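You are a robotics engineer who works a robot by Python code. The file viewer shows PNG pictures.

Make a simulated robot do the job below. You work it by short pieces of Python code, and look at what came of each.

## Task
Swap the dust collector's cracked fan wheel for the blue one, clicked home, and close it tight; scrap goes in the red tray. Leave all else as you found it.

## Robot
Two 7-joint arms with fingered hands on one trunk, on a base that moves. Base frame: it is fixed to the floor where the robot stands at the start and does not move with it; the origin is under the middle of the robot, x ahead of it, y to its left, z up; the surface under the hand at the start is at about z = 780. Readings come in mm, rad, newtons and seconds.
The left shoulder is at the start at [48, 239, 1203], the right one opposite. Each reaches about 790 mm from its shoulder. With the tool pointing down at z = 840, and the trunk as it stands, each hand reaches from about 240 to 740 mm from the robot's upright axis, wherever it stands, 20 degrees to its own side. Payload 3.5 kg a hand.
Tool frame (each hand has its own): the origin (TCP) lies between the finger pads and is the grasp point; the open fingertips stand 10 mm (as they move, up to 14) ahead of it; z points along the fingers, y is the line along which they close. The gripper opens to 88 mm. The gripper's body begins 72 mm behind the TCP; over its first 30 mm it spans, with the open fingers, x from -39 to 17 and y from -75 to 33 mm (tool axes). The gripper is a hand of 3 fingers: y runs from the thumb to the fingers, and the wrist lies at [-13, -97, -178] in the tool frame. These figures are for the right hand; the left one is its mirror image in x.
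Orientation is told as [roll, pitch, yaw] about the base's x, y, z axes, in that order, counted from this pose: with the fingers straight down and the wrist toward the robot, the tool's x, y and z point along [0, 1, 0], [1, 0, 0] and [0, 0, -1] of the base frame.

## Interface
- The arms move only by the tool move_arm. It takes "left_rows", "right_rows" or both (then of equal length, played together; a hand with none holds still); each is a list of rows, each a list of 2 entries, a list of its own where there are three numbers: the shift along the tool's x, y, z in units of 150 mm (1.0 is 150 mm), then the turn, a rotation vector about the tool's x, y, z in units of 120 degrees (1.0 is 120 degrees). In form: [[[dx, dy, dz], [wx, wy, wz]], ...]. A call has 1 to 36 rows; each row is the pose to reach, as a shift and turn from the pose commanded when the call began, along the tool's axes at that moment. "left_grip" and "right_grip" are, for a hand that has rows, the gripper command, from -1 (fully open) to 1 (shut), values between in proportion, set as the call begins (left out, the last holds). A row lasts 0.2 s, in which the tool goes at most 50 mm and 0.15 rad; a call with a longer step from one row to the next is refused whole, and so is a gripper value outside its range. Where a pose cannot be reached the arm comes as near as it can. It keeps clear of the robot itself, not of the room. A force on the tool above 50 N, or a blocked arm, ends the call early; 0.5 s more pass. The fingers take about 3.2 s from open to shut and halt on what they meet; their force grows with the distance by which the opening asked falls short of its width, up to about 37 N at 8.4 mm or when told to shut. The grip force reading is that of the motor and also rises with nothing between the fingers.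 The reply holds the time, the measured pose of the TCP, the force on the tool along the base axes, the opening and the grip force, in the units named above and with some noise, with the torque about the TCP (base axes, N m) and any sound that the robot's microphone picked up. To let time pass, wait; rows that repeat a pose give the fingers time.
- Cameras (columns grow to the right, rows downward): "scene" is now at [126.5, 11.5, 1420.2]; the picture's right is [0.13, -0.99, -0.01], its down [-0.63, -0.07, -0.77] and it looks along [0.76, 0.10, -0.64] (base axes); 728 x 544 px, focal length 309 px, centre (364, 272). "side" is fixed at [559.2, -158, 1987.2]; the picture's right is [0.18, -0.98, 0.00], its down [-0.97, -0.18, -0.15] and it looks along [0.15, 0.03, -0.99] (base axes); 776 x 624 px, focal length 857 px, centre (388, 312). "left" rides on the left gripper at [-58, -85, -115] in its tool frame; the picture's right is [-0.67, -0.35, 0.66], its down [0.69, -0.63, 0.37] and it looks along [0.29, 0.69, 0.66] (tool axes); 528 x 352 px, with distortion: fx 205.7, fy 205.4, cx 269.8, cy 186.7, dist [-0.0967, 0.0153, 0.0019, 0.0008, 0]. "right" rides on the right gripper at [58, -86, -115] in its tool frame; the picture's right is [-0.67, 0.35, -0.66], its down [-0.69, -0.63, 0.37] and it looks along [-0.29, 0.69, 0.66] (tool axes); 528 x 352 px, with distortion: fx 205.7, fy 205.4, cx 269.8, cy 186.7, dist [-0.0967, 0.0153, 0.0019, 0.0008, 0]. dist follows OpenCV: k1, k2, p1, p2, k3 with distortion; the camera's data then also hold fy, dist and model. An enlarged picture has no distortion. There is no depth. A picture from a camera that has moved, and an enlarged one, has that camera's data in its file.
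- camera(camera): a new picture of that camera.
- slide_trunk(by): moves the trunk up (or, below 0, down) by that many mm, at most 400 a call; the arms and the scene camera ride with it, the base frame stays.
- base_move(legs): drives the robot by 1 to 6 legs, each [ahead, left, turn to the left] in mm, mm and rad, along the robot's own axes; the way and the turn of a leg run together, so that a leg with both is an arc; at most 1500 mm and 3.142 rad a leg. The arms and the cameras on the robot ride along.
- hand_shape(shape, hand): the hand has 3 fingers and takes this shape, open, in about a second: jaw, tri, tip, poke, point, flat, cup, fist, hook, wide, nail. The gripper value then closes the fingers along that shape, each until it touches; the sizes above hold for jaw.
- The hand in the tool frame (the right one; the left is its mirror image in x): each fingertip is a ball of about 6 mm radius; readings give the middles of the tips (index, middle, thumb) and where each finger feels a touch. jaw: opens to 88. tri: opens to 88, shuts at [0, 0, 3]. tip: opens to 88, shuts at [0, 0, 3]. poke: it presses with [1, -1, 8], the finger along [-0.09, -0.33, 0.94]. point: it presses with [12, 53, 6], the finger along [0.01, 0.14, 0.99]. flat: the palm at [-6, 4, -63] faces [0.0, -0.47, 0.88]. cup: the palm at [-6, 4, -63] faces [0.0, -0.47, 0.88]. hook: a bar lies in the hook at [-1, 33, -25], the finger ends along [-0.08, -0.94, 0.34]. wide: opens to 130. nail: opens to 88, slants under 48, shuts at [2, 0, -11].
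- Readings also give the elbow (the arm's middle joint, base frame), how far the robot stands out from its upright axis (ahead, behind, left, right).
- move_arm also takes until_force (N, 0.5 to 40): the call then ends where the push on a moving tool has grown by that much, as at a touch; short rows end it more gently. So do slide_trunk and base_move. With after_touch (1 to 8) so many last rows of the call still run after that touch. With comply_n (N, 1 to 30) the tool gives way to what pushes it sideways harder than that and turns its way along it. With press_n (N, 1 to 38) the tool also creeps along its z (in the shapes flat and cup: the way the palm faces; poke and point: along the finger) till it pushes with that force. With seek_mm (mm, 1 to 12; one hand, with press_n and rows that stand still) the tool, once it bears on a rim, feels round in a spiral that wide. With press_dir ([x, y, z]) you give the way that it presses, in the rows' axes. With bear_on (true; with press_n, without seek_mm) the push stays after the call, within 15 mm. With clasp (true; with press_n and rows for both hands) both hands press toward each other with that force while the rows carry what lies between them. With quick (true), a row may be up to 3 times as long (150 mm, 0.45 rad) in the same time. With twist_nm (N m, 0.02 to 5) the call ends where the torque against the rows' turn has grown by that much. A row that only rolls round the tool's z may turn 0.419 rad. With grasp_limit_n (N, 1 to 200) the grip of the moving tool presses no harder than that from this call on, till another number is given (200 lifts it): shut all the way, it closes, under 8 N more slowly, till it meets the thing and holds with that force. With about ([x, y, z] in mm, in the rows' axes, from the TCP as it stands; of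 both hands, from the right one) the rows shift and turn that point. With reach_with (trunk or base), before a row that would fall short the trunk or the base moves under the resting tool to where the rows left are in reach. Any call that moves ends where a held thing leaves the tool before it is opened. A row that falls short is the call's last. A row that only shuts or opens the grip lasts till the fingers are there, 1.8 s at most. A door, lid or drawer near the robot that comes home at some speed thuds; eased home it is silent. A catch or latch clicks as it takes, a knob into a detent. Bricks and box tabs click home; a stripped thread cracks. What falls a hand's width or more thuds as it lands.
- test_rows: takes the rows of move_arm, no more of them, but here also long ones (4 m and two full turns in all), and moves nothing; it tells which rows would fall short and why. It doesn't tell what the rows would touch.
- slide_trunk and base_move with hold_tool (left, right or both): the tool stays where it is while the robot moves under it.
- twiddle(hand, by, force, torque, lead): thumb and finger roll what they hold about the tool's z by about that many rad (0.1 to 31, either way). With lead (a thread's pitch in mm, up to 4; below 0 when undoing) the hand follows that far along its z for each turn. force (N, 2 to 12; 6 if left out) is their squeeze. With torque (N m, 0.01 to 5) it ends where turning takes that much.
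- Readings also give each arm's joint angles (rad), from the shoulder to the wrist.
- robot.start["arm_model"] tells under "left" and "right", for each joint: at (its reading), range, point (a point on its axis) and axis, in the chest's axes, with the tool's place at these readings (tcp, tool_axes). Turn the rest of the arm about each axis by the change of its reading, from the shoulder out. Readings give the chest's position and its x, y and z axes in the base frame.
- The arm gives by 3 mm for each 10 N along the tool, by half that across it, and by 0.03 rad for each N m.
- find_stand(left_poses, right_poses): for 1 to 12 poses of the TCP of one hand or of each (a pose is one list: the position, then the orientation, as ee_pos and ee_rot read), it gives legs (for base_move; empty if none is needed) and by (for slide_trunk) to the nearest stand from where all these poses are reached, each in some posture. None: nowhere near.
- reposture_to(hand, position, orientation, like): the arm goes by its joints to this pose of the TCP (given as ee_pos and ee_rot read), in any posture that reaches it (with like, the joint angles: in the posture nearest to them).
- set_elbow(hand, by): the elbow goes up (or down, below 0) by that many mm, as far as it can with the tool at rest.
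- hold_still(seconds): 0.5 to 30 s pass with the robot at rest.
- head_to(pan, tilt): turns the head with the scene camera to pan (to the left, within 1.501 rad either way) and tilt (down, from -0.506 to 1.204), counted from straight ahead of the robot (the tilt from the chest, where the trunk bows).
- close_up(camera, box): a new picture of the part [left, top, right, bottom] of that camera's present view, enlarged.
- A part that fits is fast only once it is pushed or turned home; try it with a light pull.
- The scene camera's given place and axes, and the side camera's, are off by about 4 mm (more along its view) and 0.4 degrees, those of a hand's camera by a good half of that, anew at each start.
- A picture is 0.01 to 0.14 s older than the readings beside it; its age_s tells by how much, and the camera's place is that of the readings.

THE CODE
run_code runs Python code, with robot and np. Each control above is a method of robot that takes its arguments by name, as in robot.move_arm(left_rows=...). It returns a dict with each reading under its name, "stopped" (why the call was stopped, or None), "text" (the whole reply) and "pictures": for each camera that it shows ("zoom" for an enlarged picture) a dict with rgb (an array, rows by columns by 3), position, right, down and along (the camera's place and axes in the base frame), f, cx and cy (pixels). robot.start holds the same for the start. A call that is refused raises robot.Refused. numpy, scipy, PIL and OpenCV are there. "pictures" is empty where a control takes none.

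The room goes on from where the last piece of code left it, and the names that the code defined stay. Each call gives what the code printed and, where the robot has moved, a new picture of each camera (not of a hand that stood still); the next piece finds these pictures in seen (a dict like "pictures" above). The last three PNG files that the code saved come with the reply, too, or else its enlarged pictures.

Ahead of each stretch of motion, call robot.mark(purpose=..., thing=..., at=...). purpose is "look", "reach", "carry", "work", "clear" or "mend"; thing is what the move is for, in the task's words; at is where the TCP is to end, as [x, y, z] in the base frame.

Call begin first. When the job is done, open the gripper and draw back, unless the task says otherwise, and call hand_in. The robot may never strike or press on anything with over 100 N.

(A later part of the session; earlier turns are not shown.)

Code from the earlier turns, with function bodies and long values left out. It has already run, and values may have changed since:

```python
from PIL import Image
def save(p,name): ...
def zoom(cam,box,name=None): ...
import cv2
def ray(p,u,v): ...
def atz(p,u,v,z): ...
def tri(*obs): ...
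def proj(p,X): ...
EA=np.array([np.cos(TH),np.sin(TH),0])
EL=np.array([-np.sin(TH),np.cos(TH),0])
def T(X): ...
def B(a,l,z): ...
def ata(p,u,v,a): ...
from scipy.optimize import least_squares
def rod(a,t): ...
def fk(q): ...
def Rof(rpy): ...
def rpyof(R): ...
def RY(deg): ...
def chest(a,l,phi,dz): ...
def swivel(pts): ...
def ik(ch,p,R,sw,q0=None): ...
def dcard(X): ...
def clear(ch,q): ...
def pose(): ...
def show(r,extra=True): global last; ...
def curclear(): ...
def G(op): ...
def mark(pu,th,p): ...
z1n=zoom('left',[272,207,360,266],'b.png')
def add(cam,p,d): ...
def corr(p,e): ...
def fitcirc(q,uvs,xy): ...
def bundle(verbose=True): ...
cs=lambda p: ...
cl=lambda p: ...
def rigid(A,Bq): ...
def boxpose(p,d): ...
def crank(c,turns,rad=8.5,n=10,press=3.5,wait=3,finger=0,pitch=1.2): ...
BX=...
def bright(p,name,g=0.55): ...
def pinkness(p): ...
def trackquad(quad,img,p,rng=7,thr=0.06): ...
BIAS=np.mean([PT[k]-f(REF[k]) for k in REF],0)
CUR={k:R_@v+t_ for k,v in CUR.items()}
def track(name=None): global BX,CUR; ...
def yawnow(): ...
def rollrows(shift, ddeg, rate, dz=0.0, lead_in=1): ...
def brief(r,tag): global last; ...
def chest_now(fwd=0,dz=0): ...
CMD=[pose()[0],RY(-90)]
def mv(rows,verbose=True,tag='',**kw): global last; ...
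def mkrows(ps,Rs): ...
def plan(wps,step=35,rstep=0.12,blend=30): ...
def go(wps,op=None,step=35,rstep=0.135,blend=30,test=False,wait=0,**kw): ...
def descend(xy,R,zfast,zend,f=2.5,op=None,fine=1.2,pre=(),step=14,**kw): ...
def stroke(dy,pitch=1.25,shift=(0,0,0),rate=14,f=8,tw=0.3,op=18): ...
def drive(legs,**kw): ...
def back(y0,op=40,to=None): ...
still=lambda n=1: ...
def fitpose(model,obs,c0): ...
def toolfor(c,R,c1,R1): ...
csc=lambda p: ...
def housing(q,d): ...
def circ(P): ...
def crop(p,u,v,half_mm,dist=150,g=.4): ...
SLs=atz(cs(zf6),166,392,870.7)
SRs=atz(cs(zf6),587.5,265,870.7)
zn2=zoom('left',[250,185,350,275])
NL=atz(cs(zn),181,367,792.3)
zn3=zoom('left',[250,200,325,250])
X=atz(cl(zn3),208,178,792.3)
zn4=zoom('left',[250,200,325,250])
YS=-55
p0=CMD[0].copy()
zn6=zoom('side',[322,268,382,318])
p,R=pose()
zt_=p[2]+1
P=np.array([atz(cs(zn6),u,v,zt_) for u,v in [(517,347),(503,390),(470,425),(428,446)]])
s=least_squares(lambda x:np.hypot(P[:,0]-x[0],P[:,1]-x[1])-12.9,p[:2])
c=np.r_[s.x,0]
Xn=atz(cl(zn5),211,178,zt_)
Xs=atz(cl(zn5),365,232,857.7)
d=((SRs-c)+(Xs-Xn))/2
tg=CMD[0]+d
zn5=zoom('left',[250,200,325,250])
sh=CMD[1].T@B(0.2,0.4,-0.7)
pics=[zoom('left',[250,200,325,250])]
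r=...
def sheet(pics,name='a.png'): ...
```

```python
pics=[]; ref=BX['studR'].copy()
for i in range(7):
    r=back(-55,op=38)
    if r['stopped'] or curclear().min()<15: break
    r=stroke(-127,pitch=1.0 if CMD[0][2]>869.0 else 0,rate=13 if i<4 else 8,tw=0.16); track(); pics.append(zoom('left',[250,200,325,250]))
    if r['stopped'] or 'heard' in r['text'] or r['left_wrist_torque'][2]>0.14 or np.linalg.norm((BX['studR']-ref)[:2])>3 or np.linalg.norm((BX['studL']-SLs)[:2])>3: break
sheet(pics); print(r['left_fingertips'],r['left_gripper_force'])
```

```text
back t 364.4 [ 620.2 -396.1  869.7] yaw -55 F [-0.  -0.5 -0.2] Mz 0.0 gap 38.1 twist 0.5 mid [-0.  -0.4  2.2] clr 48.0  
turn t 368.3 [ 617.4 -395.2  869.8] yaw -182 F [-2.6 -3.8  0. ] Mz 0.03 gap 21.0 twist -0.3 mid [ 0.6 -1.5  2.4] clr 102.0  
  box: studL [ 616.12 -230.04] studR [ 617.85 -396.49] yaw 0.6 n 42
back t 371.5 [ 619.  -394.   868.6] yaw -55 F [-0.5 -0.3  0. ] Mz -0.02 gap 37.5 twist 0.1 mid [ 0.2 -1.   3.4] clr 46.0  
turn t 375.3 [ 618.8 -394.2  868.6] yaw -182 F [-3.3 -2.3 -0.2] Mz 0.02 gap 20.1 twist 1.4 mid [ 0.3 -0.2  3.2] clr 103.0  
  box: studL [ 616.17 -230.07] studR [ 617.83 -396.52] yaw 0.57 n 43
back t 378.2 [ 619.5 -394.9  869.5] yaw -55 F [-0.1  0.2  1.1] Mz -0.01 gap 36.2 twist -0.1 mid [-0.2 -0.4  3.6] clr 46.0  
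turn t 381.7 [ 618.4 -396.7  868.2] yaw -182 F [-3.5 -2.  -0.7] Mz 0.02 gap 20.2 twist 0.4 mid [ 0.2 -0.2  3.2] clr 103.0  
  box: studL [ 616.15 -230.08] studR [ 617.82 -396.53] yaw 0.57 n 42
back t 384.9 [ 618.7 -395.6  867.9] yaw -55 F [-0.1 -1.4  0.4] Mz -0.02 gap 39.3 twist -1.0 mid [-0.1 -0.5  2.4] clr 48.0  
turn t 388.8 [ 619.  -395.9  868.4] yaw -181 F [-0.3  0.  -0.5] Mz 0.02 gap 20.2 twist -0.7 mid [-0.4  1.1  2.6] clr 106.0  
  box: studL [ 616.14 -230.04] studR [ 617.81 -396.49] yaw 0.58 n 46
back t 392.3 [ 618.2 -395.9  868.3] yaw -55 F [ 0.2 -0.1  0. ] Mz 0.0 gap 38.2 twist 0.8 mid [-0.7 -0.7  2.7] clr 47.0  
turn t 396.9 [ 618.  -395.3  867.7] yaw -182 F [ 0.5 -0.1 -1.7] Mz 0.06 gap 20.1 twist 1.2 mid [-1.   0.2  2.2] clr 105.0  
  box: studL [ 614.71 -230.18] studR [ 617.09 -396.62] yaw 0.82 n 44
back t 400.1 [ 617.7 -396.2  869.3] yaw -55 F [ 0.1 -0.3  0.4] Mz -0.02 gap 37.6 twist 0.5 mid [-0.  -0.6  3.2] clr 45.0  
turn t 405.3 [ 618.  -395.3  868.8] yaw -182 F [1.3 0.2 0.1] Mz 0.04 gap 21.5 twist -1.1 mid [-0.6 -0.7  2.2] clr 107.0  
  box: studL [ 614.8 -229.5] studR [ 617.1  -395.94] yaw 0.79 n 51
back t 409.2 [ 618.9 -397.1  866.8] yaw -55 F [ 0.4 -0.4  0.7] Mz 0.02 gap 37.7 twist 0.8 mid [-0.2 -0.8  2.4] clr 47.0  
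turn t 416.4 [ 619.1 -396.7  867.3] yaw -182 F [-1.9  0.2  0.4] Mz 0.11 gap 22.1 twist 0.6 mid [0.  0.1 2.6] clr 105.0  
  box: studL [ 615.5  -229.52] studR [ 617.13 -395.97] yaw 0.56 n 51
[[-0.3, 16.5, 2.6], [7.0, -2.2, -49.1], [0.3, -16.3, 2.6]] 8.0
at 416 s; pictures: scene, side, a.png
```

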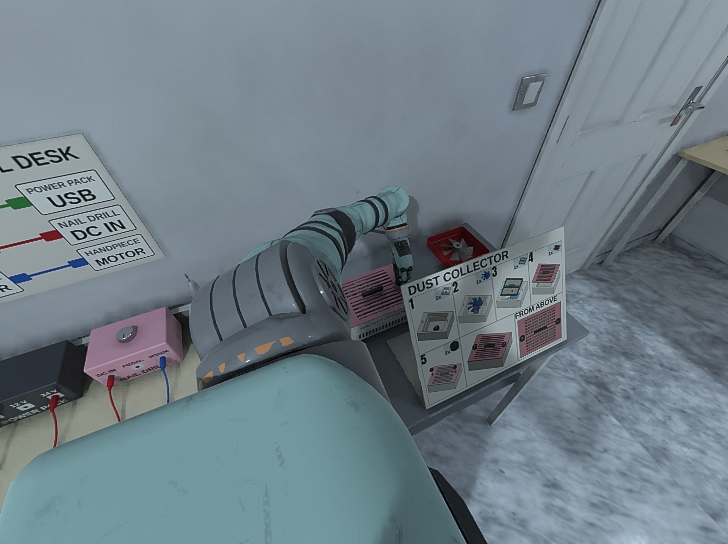

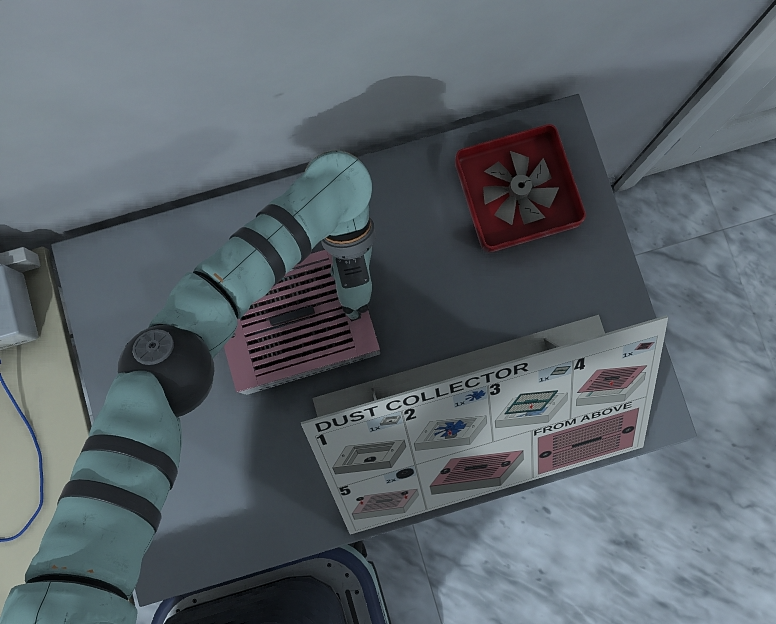

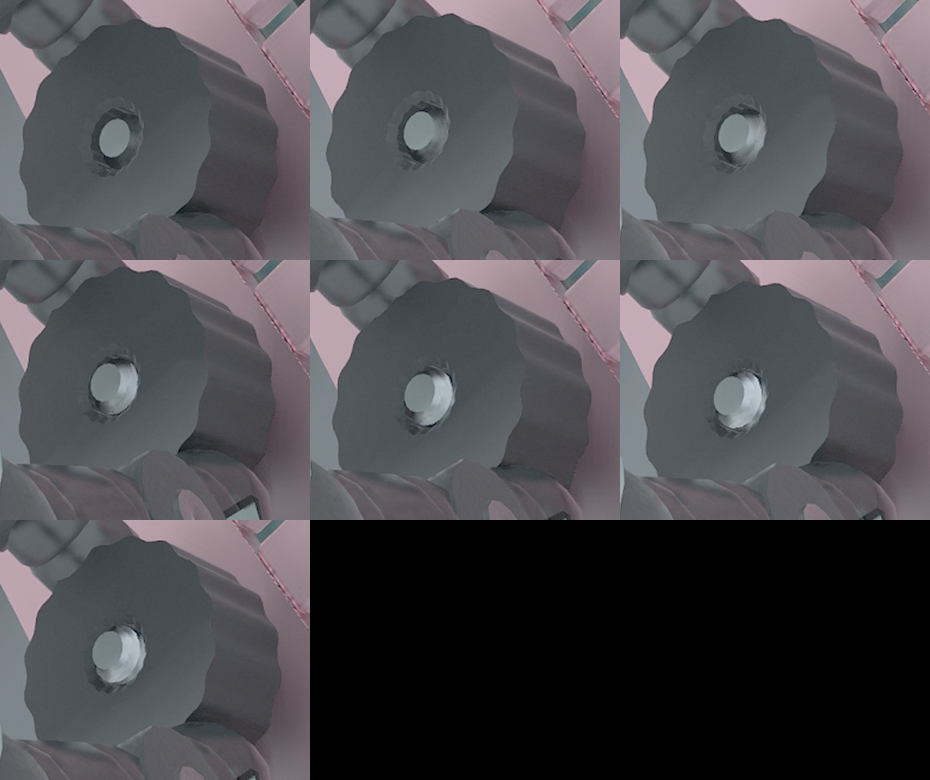

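```python
zq=zoom('left',[256,204,316,244]); bright(zq,'a.png',0.5); bright(z1n,'b.png',0.5); print(r['text'])
```

```text
time: 416.4
left_ee_pos: [731.6, -73.7, 867.3]
left_ee_rot: [-0.003, -0.004, -2.709]
left_contact_force: [-1.8, -0.7, 0.4]
left_wrist_torque: [-0.01, 0.05, 0.11]
left_finger_gap: 22.1
left_gripper_force: 8.0
left_shape: tip
left_fingertips: [[-0.3, 16.5, 2.6], [7.0, -2.2, -49.1], [0.3, -16.3, 2.6]]
left_touch: [[-1.1, 11.5, 3.2], -, [0.1, -11.6, 1.2]]
left_joint angles: [0.435, 1.016, -0.325, 0.623, 2.374, -2.011, -1.573]
left_elbow: [577.4, 69.5, 1149.7]
right_ee_pos: [80.0, -527.8, 1099.7]
right_ee_rot: [-0.001, -0.001, -1.102]
right_contact_force: [-0.7, -0.8, -0.4]
right_wrist_torque: [0.0, 0.02, 0.03]
right_finger_gap: 87.5
right_gripper_force: 0.1
right_shape: jaw
right_fingertips: [[5.1, 49.9, 1.8], [-9.5, 48.9, 2.8], [-0.2, -50.5, 0.7]]
right_joint angles: [0.515, 0.291, 0.038, 2.173, 1.344, -2.635, 1.351]
right_elbow: [-102.8, -330.1, 1046.3]
left joints allow a turn about the tool's z of: [2.269, -1.396]
trunk travel left (down, up): [-360.0, 94.0]
robot x, y, heading: [84.9, -19.4, -1.1]
stands out: [515.0, 265.0, 695.0, 369.0]
chest position: [76.3, -2.1, 1285.4]
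chest axes: [[0.4559, -0.8896, -0.0271], [0.8899, 0.4561, -0.001], [0.0133, -0.0237, 0.9996]]
head pan, tilt: [1.148, 0.799]
at 416 s; pictures: a.png, b.png
```

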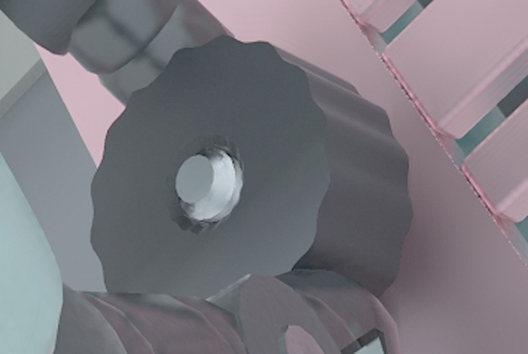

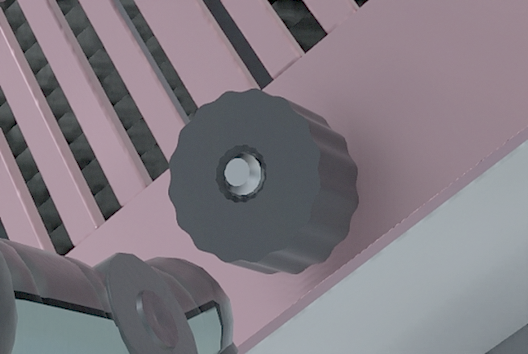

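```python
q=cl(zq); st=atz(q,193,179,870.7); print(T(st),'nut top',fitcirc(q,[(91,190),(91,240),(105,139),(179,56),(224,36),(268,42),(304,70),(326,116),(330,170),(317,225),(104,279)],st),'was 869.64')
r=back(-110,op=38,to=np.r_[CMD[0][:2],CMD[0][2]+0.7])
za_=zoom('left',[256,204,316,244])
r=mv(still(1),False,'grip',left_grip=G(12),grasp_limit_n=16); print(r['left_gripper_force'])
zb_=zoom('left',[256,204,316,244]); track()
r=mv(rollrows([0,0,0],-24,3,lead_in=0),False,'tighten',twist_nm=0.22); print(r['left_fingertips'],r['left_gripper_force']); track()
zc_=zoom('left',[256,204,316,244]); sheet([za_,zb_,zc_])
```

```text
[ 618.58 -396.64  870.7 ] nut top (array([869.2 ,  12.82]), array([ 0.1 ,  0.07,  0.09, -0.39,  0.1 ,  0.16,  0.15,  0.11, -0.02, -0.21, -0.15])) was 869.64
back t 419.0 [ 617.3 -396.1  869. ] yaw -110 F [-0.7 -0.2 -0.3] Mz -0.01 gap 38.4 twist -0.5 mid [0.2 0.2 2.4] clr 109.0  
grip t 420.5 [ 617.3 -395.2  869.7] yaw -111 F [-1.7 -1.1  0.7] Mz -0.02 gap 20.4 twist -0.1 mid [-0.2 -0.8  2.2] clr 109.0  
16.0
  box: studL [ 615.49 -229.51] studR [ 617.16 -395.96] yaw 0.57 n 73
tighten t 423.4 [ 615.7 -393.   868.8] yaw -134 F [-3.5  2.4  1.7] Mz 0.1 gap 20.4 twist -1.0 mid [-1.   0.   2.3] clr 144.0  
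[[-0.5, 14.7, 2.8], [7.5, -1.6, -49.5], [-1.5, -14.6, 1.9]] 16.3
  box: studL [ 615.46 -229.46] studR [ 617.17 -395.91] yaw 0.59 n 68
at 423 s; pictures: scene, left, side, a.png
```

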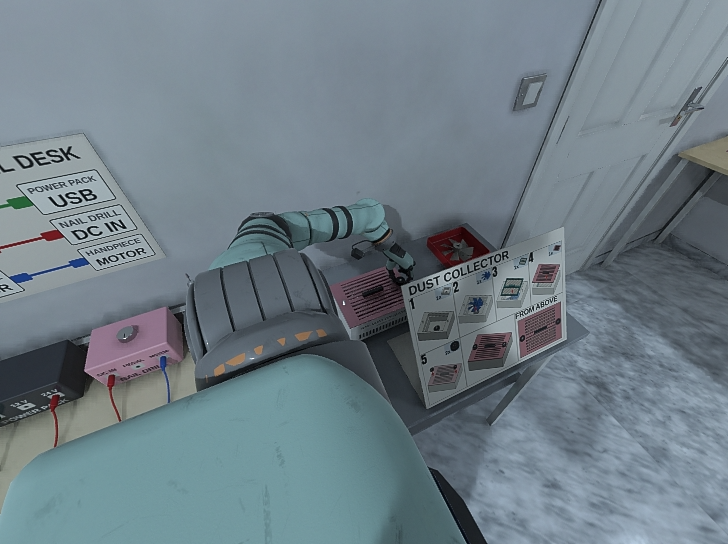

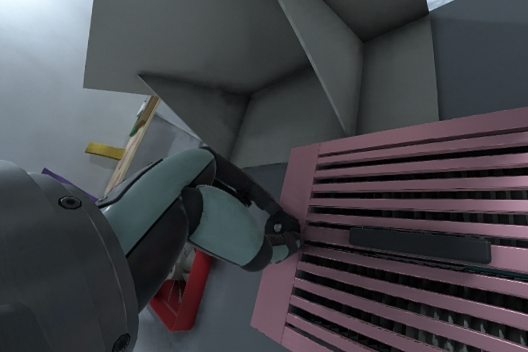

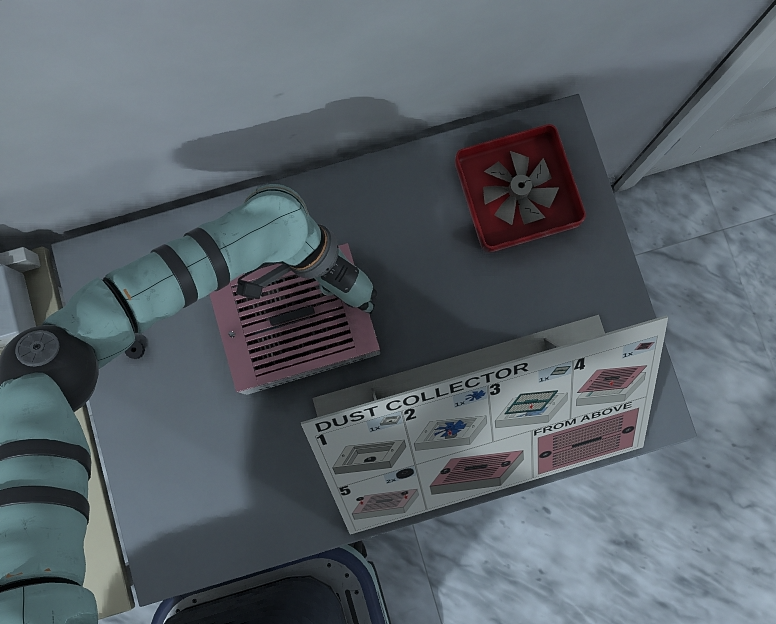

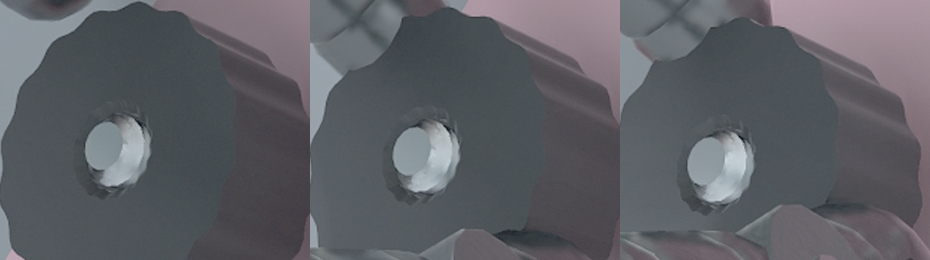

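```python
q=cl(zn5); st=atz(q,221,178,871.5); print('right nut after first 132 deg undoing: stud stood out by',871.5-fitcirc(q,[(133,196),(137,236),(143,158),(207,75),(238,63),(275,68),(303,93),(321,122),(327,165),(320,205)],st)[0][0])
def topview(p,c,z=869.3,half=18,n=360):
    q=cl(p); g=np.linspace(half,-half,n); A,L=np.meshgrid(g,g,indexing='ij'); X=np.r_[c[:2],z]+A[...,None]*EA+L[...,None]*EL-np.array(q['position'])
    zz=X@q['along']; u=q['cx']+q['f']*(X@q['right'])/zz; v=q['cy']+q['f']*(X@q['down'])/zz
    return (255*(cv2.remap(p['rgb'],u.astype(np.float32),v.astype(np.float32),cv2.INTER_CUBIC)/255.)**.5).astype(np.uint8)
r=mv(rollrows(CMD[1].T@B(-0.3,0.2,0),-34,3,lead_in=0),False,'tighten',twist_nm=0.13); print(r['left_fingertips'],r['left_gripper_force'],r.get('left_touch')); track()
zd_=zoom('left',[256,204,316,244])
Image.fromarray(np.hstack([topview(p,BX['studR']) for p in (zq,zb_,zc_,zd_)])).save('b.png'); sheet([zb_,zc_,zd_])
```

```text
right nut after first 132 deg undoing: stud stood out by 0.7843791276162619
tighten t 426.8 [ 619.2 -394.3  869.3] yaw -168 F [3.8 4.4 1.6] Mz -0.02 gap 5.8 twist 3.1 mid [-1.2 -4.8  1. ] clr 128.0  
[[-2.8, -1.1, -0.6], [6.8, -1.5, -48.7], [0.3, -8.4, 2.7]] 2.3 [[1.4, 2.9, -0.3], None, None]
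Traceback (most recent call last):
  File "code81", line 7, in <module>
    r=mv(rollrows(CMD[1].T@B(-0.3,0.2,0),-34,3,lead_in=0),False,'tighten',twist_nm=0.13); print(r['left_fingertips'],r['left_gripper_force'],r.get('left_touch')); track()
                                                                                                                                                                   ~~~~~^^
  File "code24", line 26, in track
    f,n=trackquad([CUR[k] for k in KQ],img,p); CUR={k:f(v) for k,v in CUR.items()}
        ~~~~~~~~~^^^^^^^^^^^^^^^^^^^^^^^^^^^^
  File "code24", line 14, in trackquad
    P=np.array(pts_)-c;N=np.array(nrm);off=np.array(off); A=np.c_[N[:,:2],np.cross(P,N)[:,2]/100]
      ~~~~~~~~~~~~~~^~
ValueError: operands could not be broadcast together with shapes (0,) (3,)
at 427 s; pictures: scene, left, side, 375_zoom.png
```

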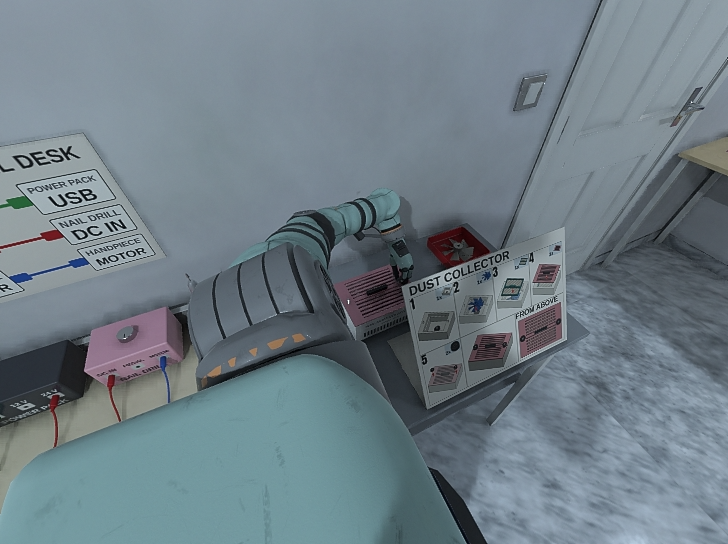

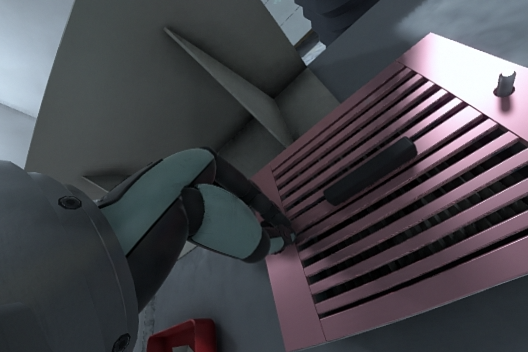

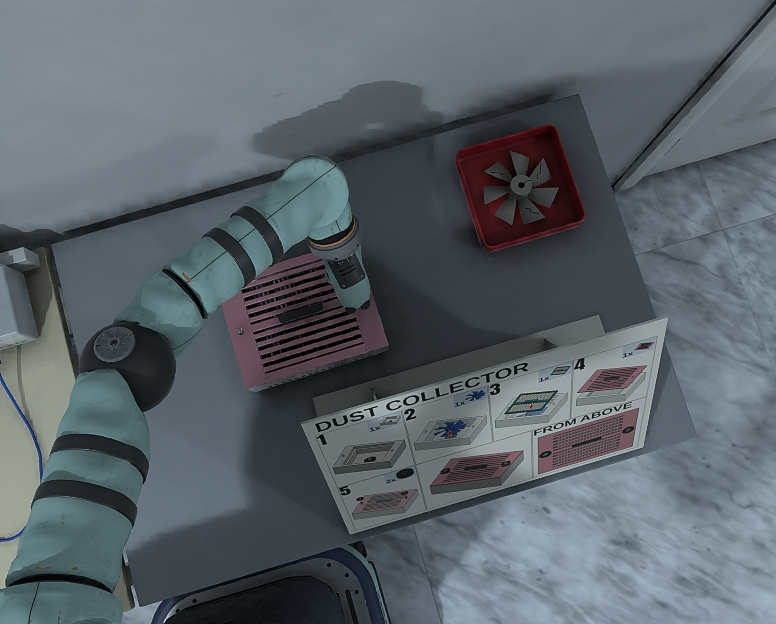

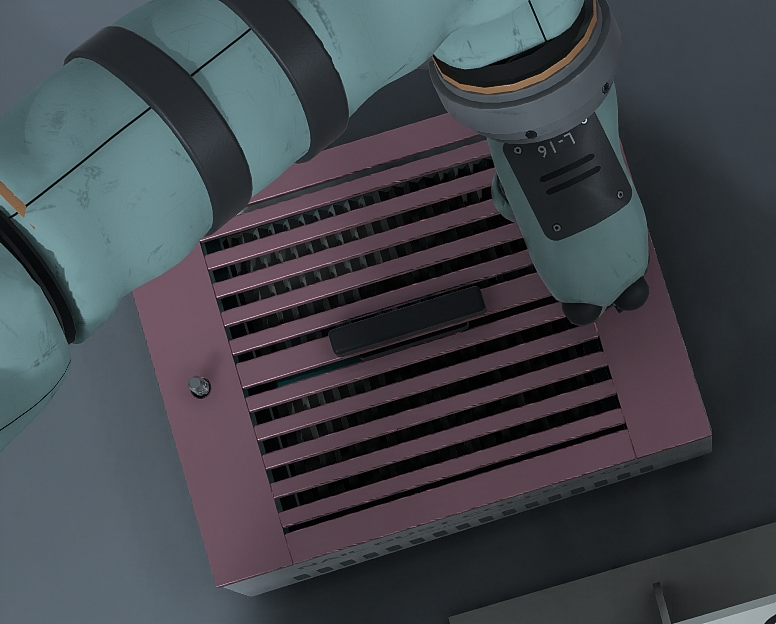

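```python
p0=CMD[0].copy()
mark('mend',"dust collector's right thumb nut",p0+B(2,4,24))
r=mv(mkrows([p0+B(1,2,0.3),p0+B(2,4,1),p0+B(2,4,4),p0+B(2,4,10),p0+B(2,4,18),p0+B(2,4,24)],[CMD[1]]*6),left_grip=G(42))
zs9=zoom('side',[185,220,405,400],'c.png'); ze_=zoom('left',[240,200,340,280]); bright(ze_,'a.png',0.5)
Image.fromarray(np.hstack([topview(p,BX['studR']) for p in (pics[-2],zq,zb_,zc_)])).save('b.png')
```

```text
t 428.3 TCP(a,l,z) [ 619.97 -392.13  893.6 ] rpy deg [  -0.17    0.11 -168.19] F [-0.22  0.45 -1.1 ] M [-0.03  0.03  0.02] gap 42.2 gf 0.0 elbow [ 575. -150. 1162.] stopped None
    | left joints allow a turn about the tool's z of: [2.618, -1.222]
    measured-commanded [-1.62  0.86  0.07]
at 428 s; pictures: scene, left, side, c.png, a.png, b.png
```

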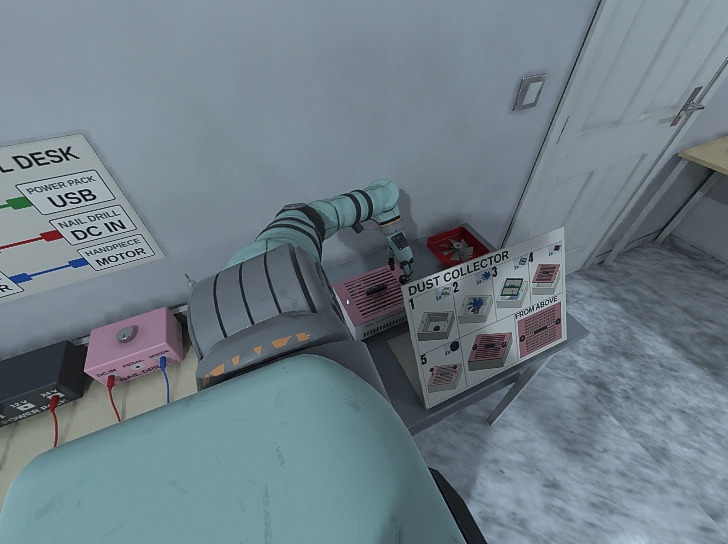

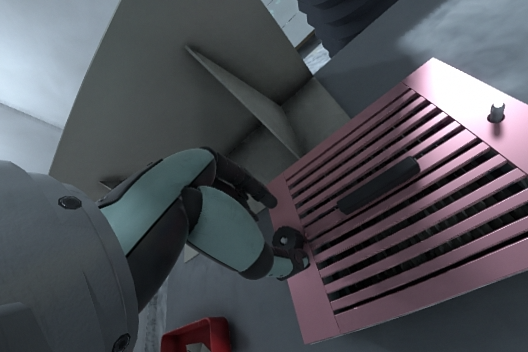

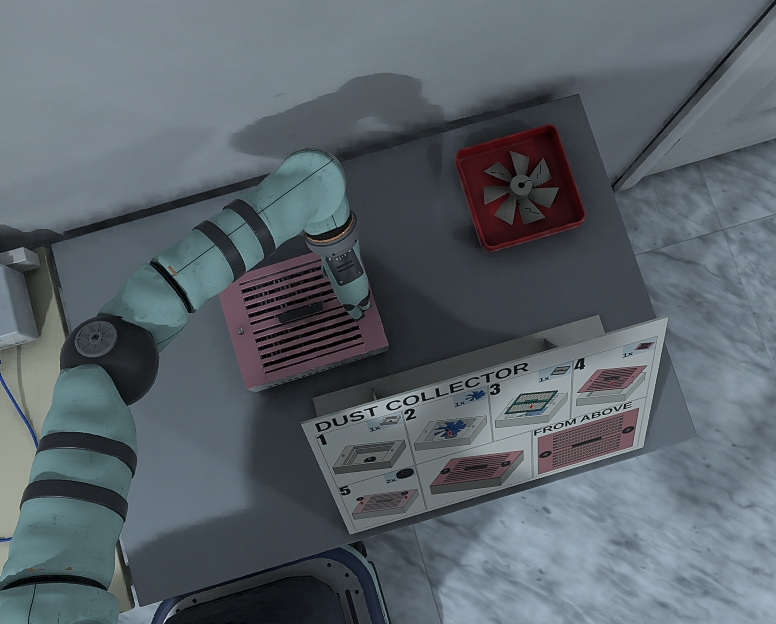

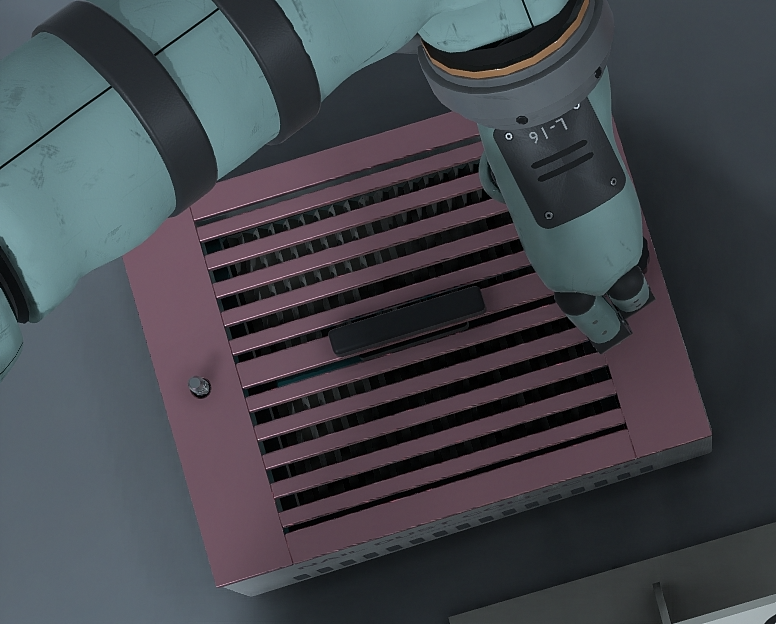

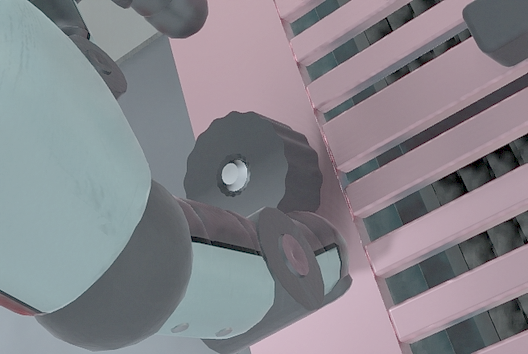

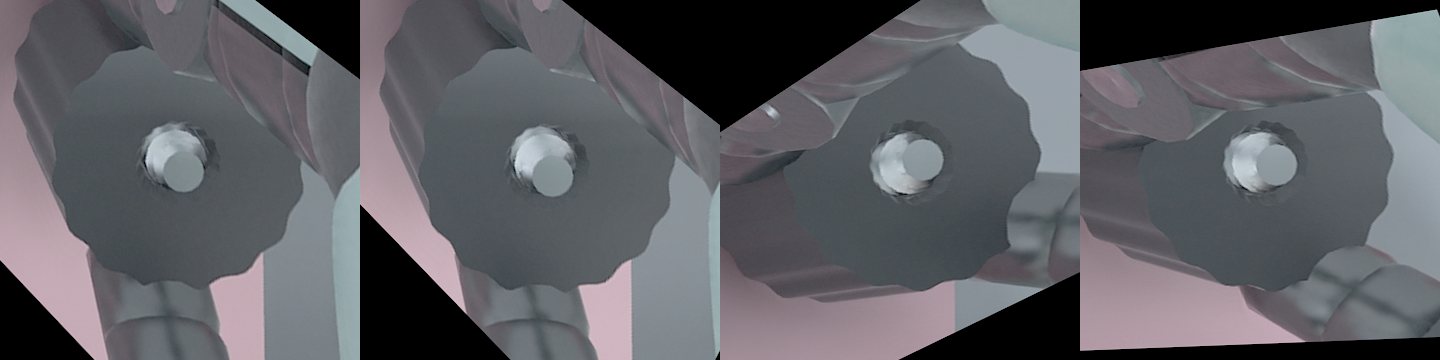

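```python
CUR={k:v+B(-0.5,-12.5,0) for k,v in CUR.items()}; track()
print('right stud by hand',T(atz(cl(ze_),231,174.5,870.7)))
CMD[0]=CMD[0]+B(-1.2,1.2,0)
YN=-100
tg=np.r_[NL[:2],812]-RY(YN)@np.array([0,-0.7,0])
mark('reach',"dust collector's left thumb nut",np.r_[tg[:2],791])
r=go([(B(625,-330,905),RY(-150)),(B(643,-150,900),RY(-108)),(tg+[0,0,45],RY(YN)),(tg,RY(YN),18)],blend=28)
zs9=track('c.png'); zn2=zoom('left',[250,185,350,275]); bright(zn2,'b.png'); zR0=zoom('side',[338,276,388,316]); bright(zR0,'a.png')
```

```text
Traceback (most recent call last):
  File "code83", line 2, in <module>
    CUR={k:v+B(-0.5,-12.5,0) for k,v in CUR.items()}; track()
                                                      ~~~~~^^
  File "code24", line 26, in track
    f,n=trackquad([CUR[k] for k in KQ],img,p); CUR={k:f(v) for k,v in CUR.items()}
        ~~~~~~~~~^^^^^^^^^^^^^^^^^^^^^^^^^^^^
  File "code24", line 14, in trackquad
    P=np.array(pts_)-c;N=np.array(nrm);off=np.array(off); A=np.c_[N[:,:2],np.cross(P,N)[:,2]/100]
      ~~~~~~~~~~~~~~^~
ValueError: operands could not be broadcast together with shapes (0,) (3,)
at 428 s; pictures: 381_zoom.png
```

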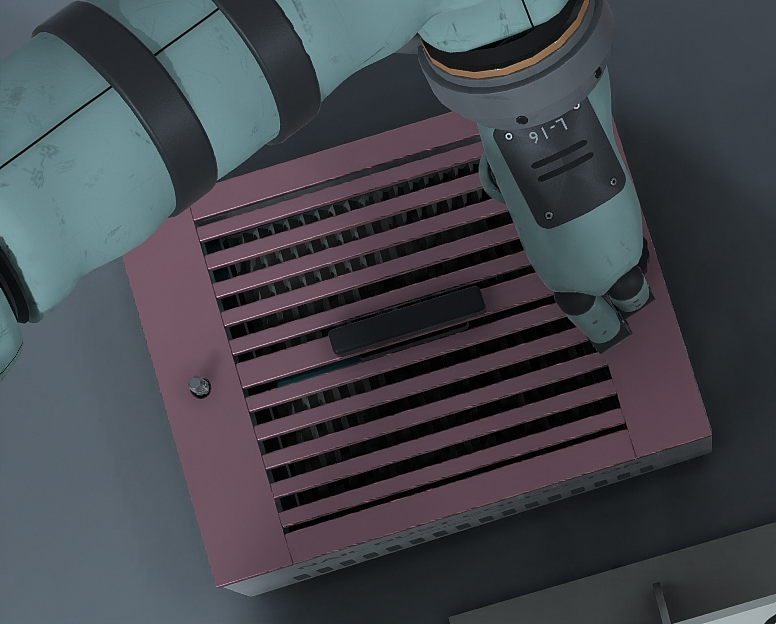

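```python
BX=boxpose(zs9,{'nearL':(217,587),'nearR':(711,434),'studL':(196,382.5)}); CUR={k:v-BIAS for k,v in BX.items()}; track()
print('right stud by hand',T(atz(cl(ze_),231,174.5,870.7)))
CMD[0]=CMD[0]+B(-1.2,1.2,0)
YN=-100
tg=np.r_[NL[:2],812]-RY(YN)@np.array([0,-0.7,0])
mark('reach',"dust collector's left thumb nut",np.r_[tg[:2],791])
r=go([(B(625,-330,905),RY(-150)),(B(643,-150,900),RY(-108)),(tg+[0,0,45],RY(YN)),(tg,RY(YN),18)],blend=28)
zs9=track('c.png'); zn2=zoom('left',[250,185,350,275]); bright(zn2,'b.png'); zR0=zoom('side',[338,276,388,316]); bright(zR0,'a.png')
```

```text
turn 1.58 err 0.43 studL [ 616.69 -242.19  870.69] studR [ 619.8  -408.54  870.68]
  box: studL [ 616.05 -241.65] studR [ 619.3  -408.01] yaw 1.12 n 69
right stud by hand [ 620.4  -408.94  870.7 ]
t 431.8 TCP(a,l,z) [643.48 -81.44 812.3 ] rpy deg [   0.      0.06 -100.18] F [-0.18  0.09  0.4 ] M [0.   0.02 0.  ] gap 42.2 gf 0.3 elbow [ 481.  148. 1154.] stopped None
    | left joints allow a turn about the tool's z of: [6.283, -0.524]
    measured-commanded [-1.95  1.55  0.3 ]
  box: studL [ 616.56 -241.74] studR [ 619.96 -408.09] yaw 1.17 n 107
at 432 s; pictures: scene, left, side, c.png, b.png, a.png
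```

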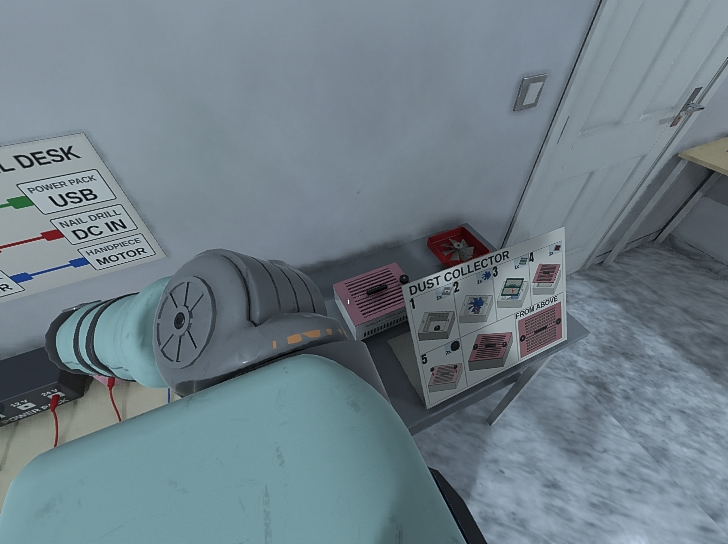

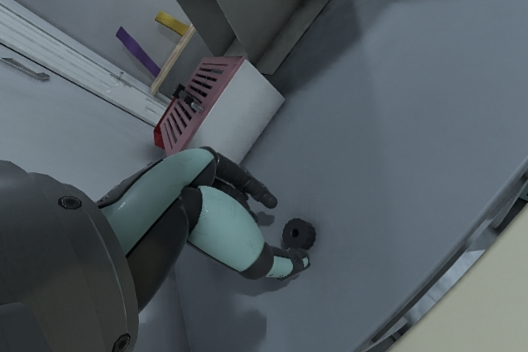

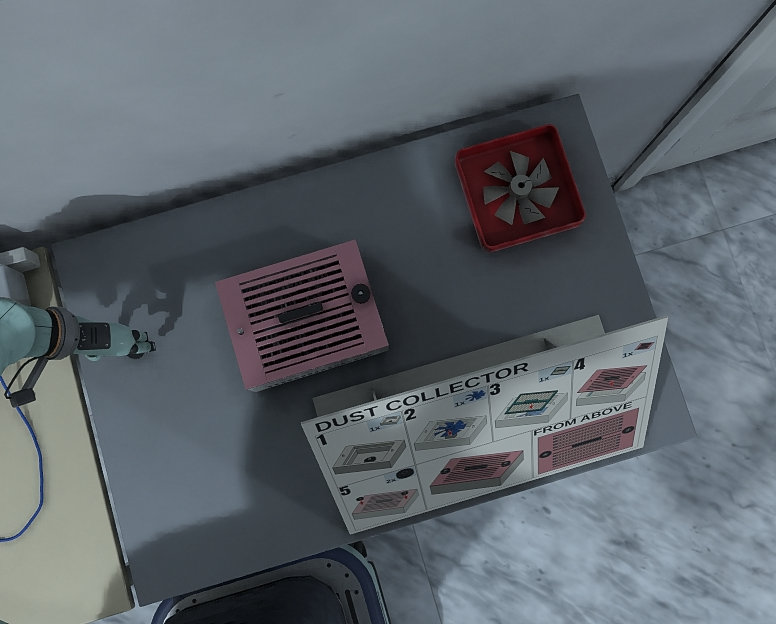

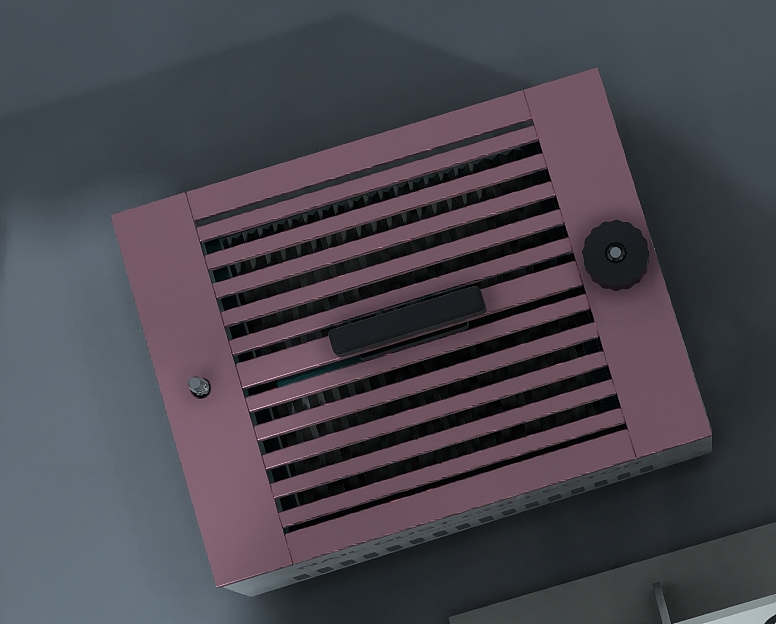

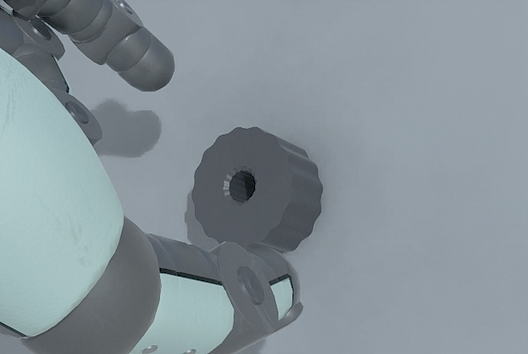

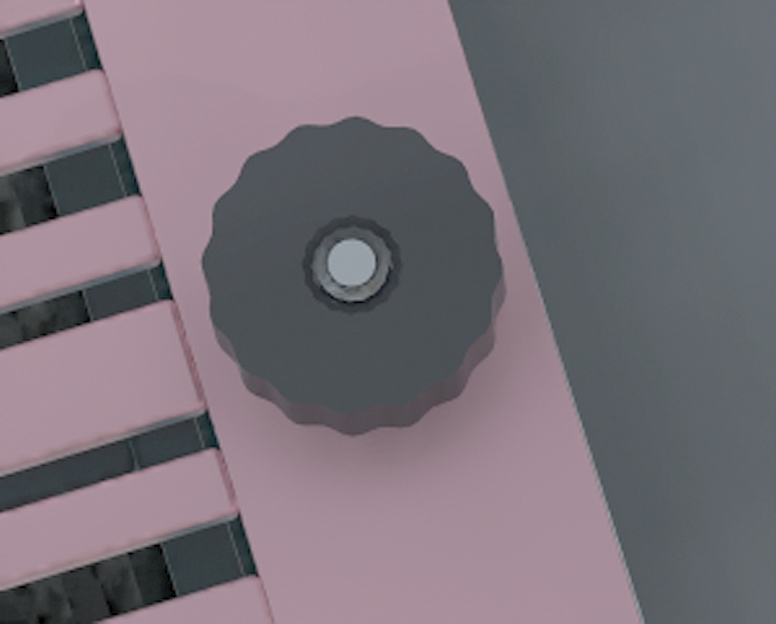

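```python
p,R=pose(); Xh=atz(cl(zn2),240.5,185.5,792.3); print(T(Xh),T(NL),R.T@(zn2['position']-p))
SLs=atz(cs(zs9),196,382.5,870.7); SRs=atz(cs(zR0),352,262,870.7); print(T(SLs),T(SRs))
CMD[0]=CMD[0]+B(-1.2,1.0,0)
tg=np.r_[((NL+Xh)/2)[:2],791.5]-RY(YN)@np.array([0,-0.7,0])
r=descend(tg,RY(YN),795,791.3,f=2.5,op=36,step=10,fine=1.0)
zn3=zoom('left',[250,200,325,250]); bright(zn3,'a.png')
```

```text
[645.26 -81.98 792.3 ] [645.55 -82.3  792.3 ] [ -57.84  -83.9  -113.82]
[ 616.92 -242.54  870.7 ] [ 620.71 -408.7   870.7 ]
t 434.4 TCP(a,l,z) [645.07 -83.82 791.9 ] rpy deg [   0.      0.06 -100.18] F [ 0.27 -0.36  0.4 ] M [ 0.03  0.05 -0.01] gap 35.5 gf 0.1 elbow [ 478.  136. 1140.] stopped None
    | left joints allow a turn about the tool's z of: [6.283, -0.524]
    measured-commanded [-0.21 -0.99  0.6 ]
at 434 s; pictures: scene, left, side, a.png
```

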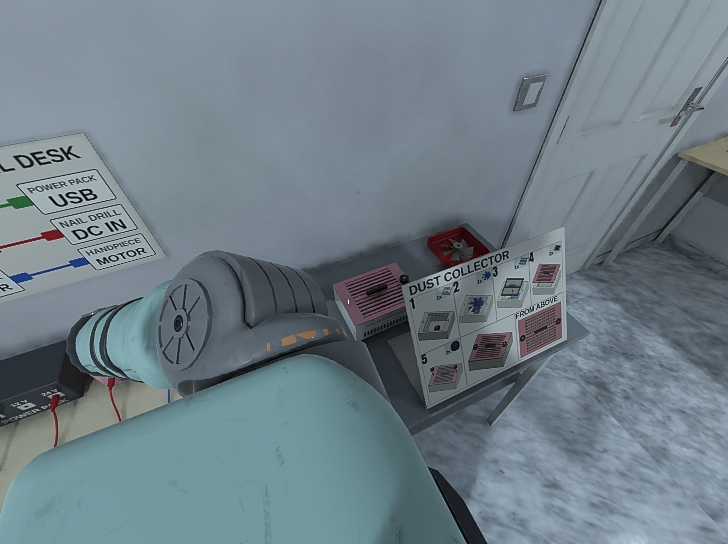

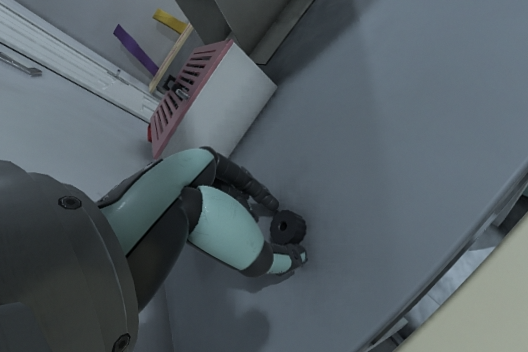

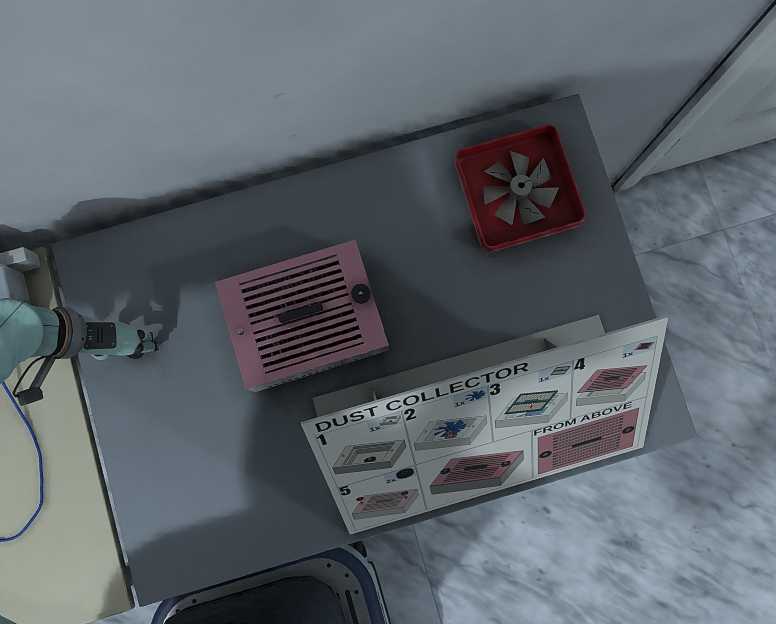

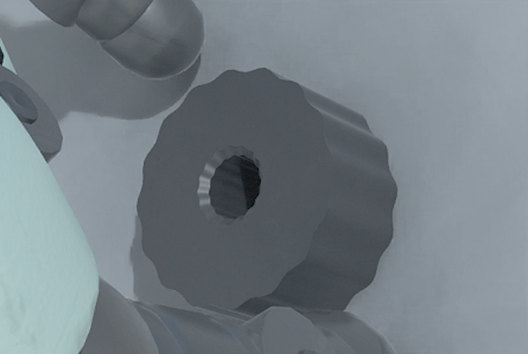

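```python
p,R=pose(); X=atz(cl(zn3),230,185,792.3); o=R.T@(X-p); print(T(X),o)
d=R@np.array([o[0]+0.5,o[1]+0.7,0.5])
r=mv(mkrows([CMD[0]+d]*4,[CMD[1]]*4),left_grip=G(16),grasp_limit_n=8); print(r['left_fingertips'])
zn4=zoom('left',[250,200,325,250]); bright(zn4,'a.png'); pick=pose()
YS=-15
tg=np.r_[SLs[:2],888]-RY(YS)@np.array([-0.5,-0.7,0])
mark('carry',"dust collector's left thumb nut",np.r_[tg[:2],872])
p0=CMD[0].copy()
wp=[(p0+[0,0,22],None,12),(B(640,-110,890),RY(-75)),(B(622,-215,903),RY(-28)),(np.r_[tg[:2],900],RY(YS)),(tg,RY(YS),8)]
r=go(wp,blend=24,step=30); print(curclear(),r['left_fingertips'],r['left_joint angles'])
zn5=zoom('left',[250,200,325,250]); bright(zn5,'b.png'); zn6=zoom('side',[210,302,270,352]); bright(zn6,'c.png')
```

```text
[644.48 -82.95 792.3 ] [-0.74 -0.76 -0.4 ]
t 436.2 TCP(a,l,z) [644.94 -83.42 792.  ] rpy deg [   0.      0.06 -100.18] F [ 0.45 -0.23  0.2 ] M [ 0.03 -0.01 -0.01] gap 21.7 gf 8.0 elbow [ 478.  136. 1140.] stopped None
    | left_touch: [[-1.6, 11.8, 2.6], -, [-1.0, -12.2, 2.0]]
    | left joints allow a turn about the tool's z of: [6.283, -0.524]
    measured-commanded [-0.12 -0.69  1.2 ]
[[-0.5, 14.9, 3.6], [7.5, -3.4, -46.8], [0.2, -17.3, 2.5]]
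t 439.7 TCP(a,l,z) [ 619.63 -244.72  889.  ] rpy deg [  0.17   0.06 -14.93] F [-0.5  -0.53 -0.3 ] M [-0.   -0.02 -0.06] gap 20.3 gf 8.1 elbow [ 404.   50. 1025.] stopped None
    | left_touch: [[-1.4, 11.7, 3.1], -, [-0.8, -13.5, 2.0]]
    | left joints allow a turn about the tool's z of: [5.411, -2.618]
    measured-commanded [ 1.9  -2.48  1.  ]
[282.  70.  68.  42.] [[-0.5, 14.9, 3.6], [6.8, -1.7, -50.1], [0.2, -17.3, 2.5]] [-0.431, 0.291, 0.536, 2.096, 0.511, -1.684, 1.386]
at 440 s; pictures: scene, left, side, a.png, b.png, c.png
```

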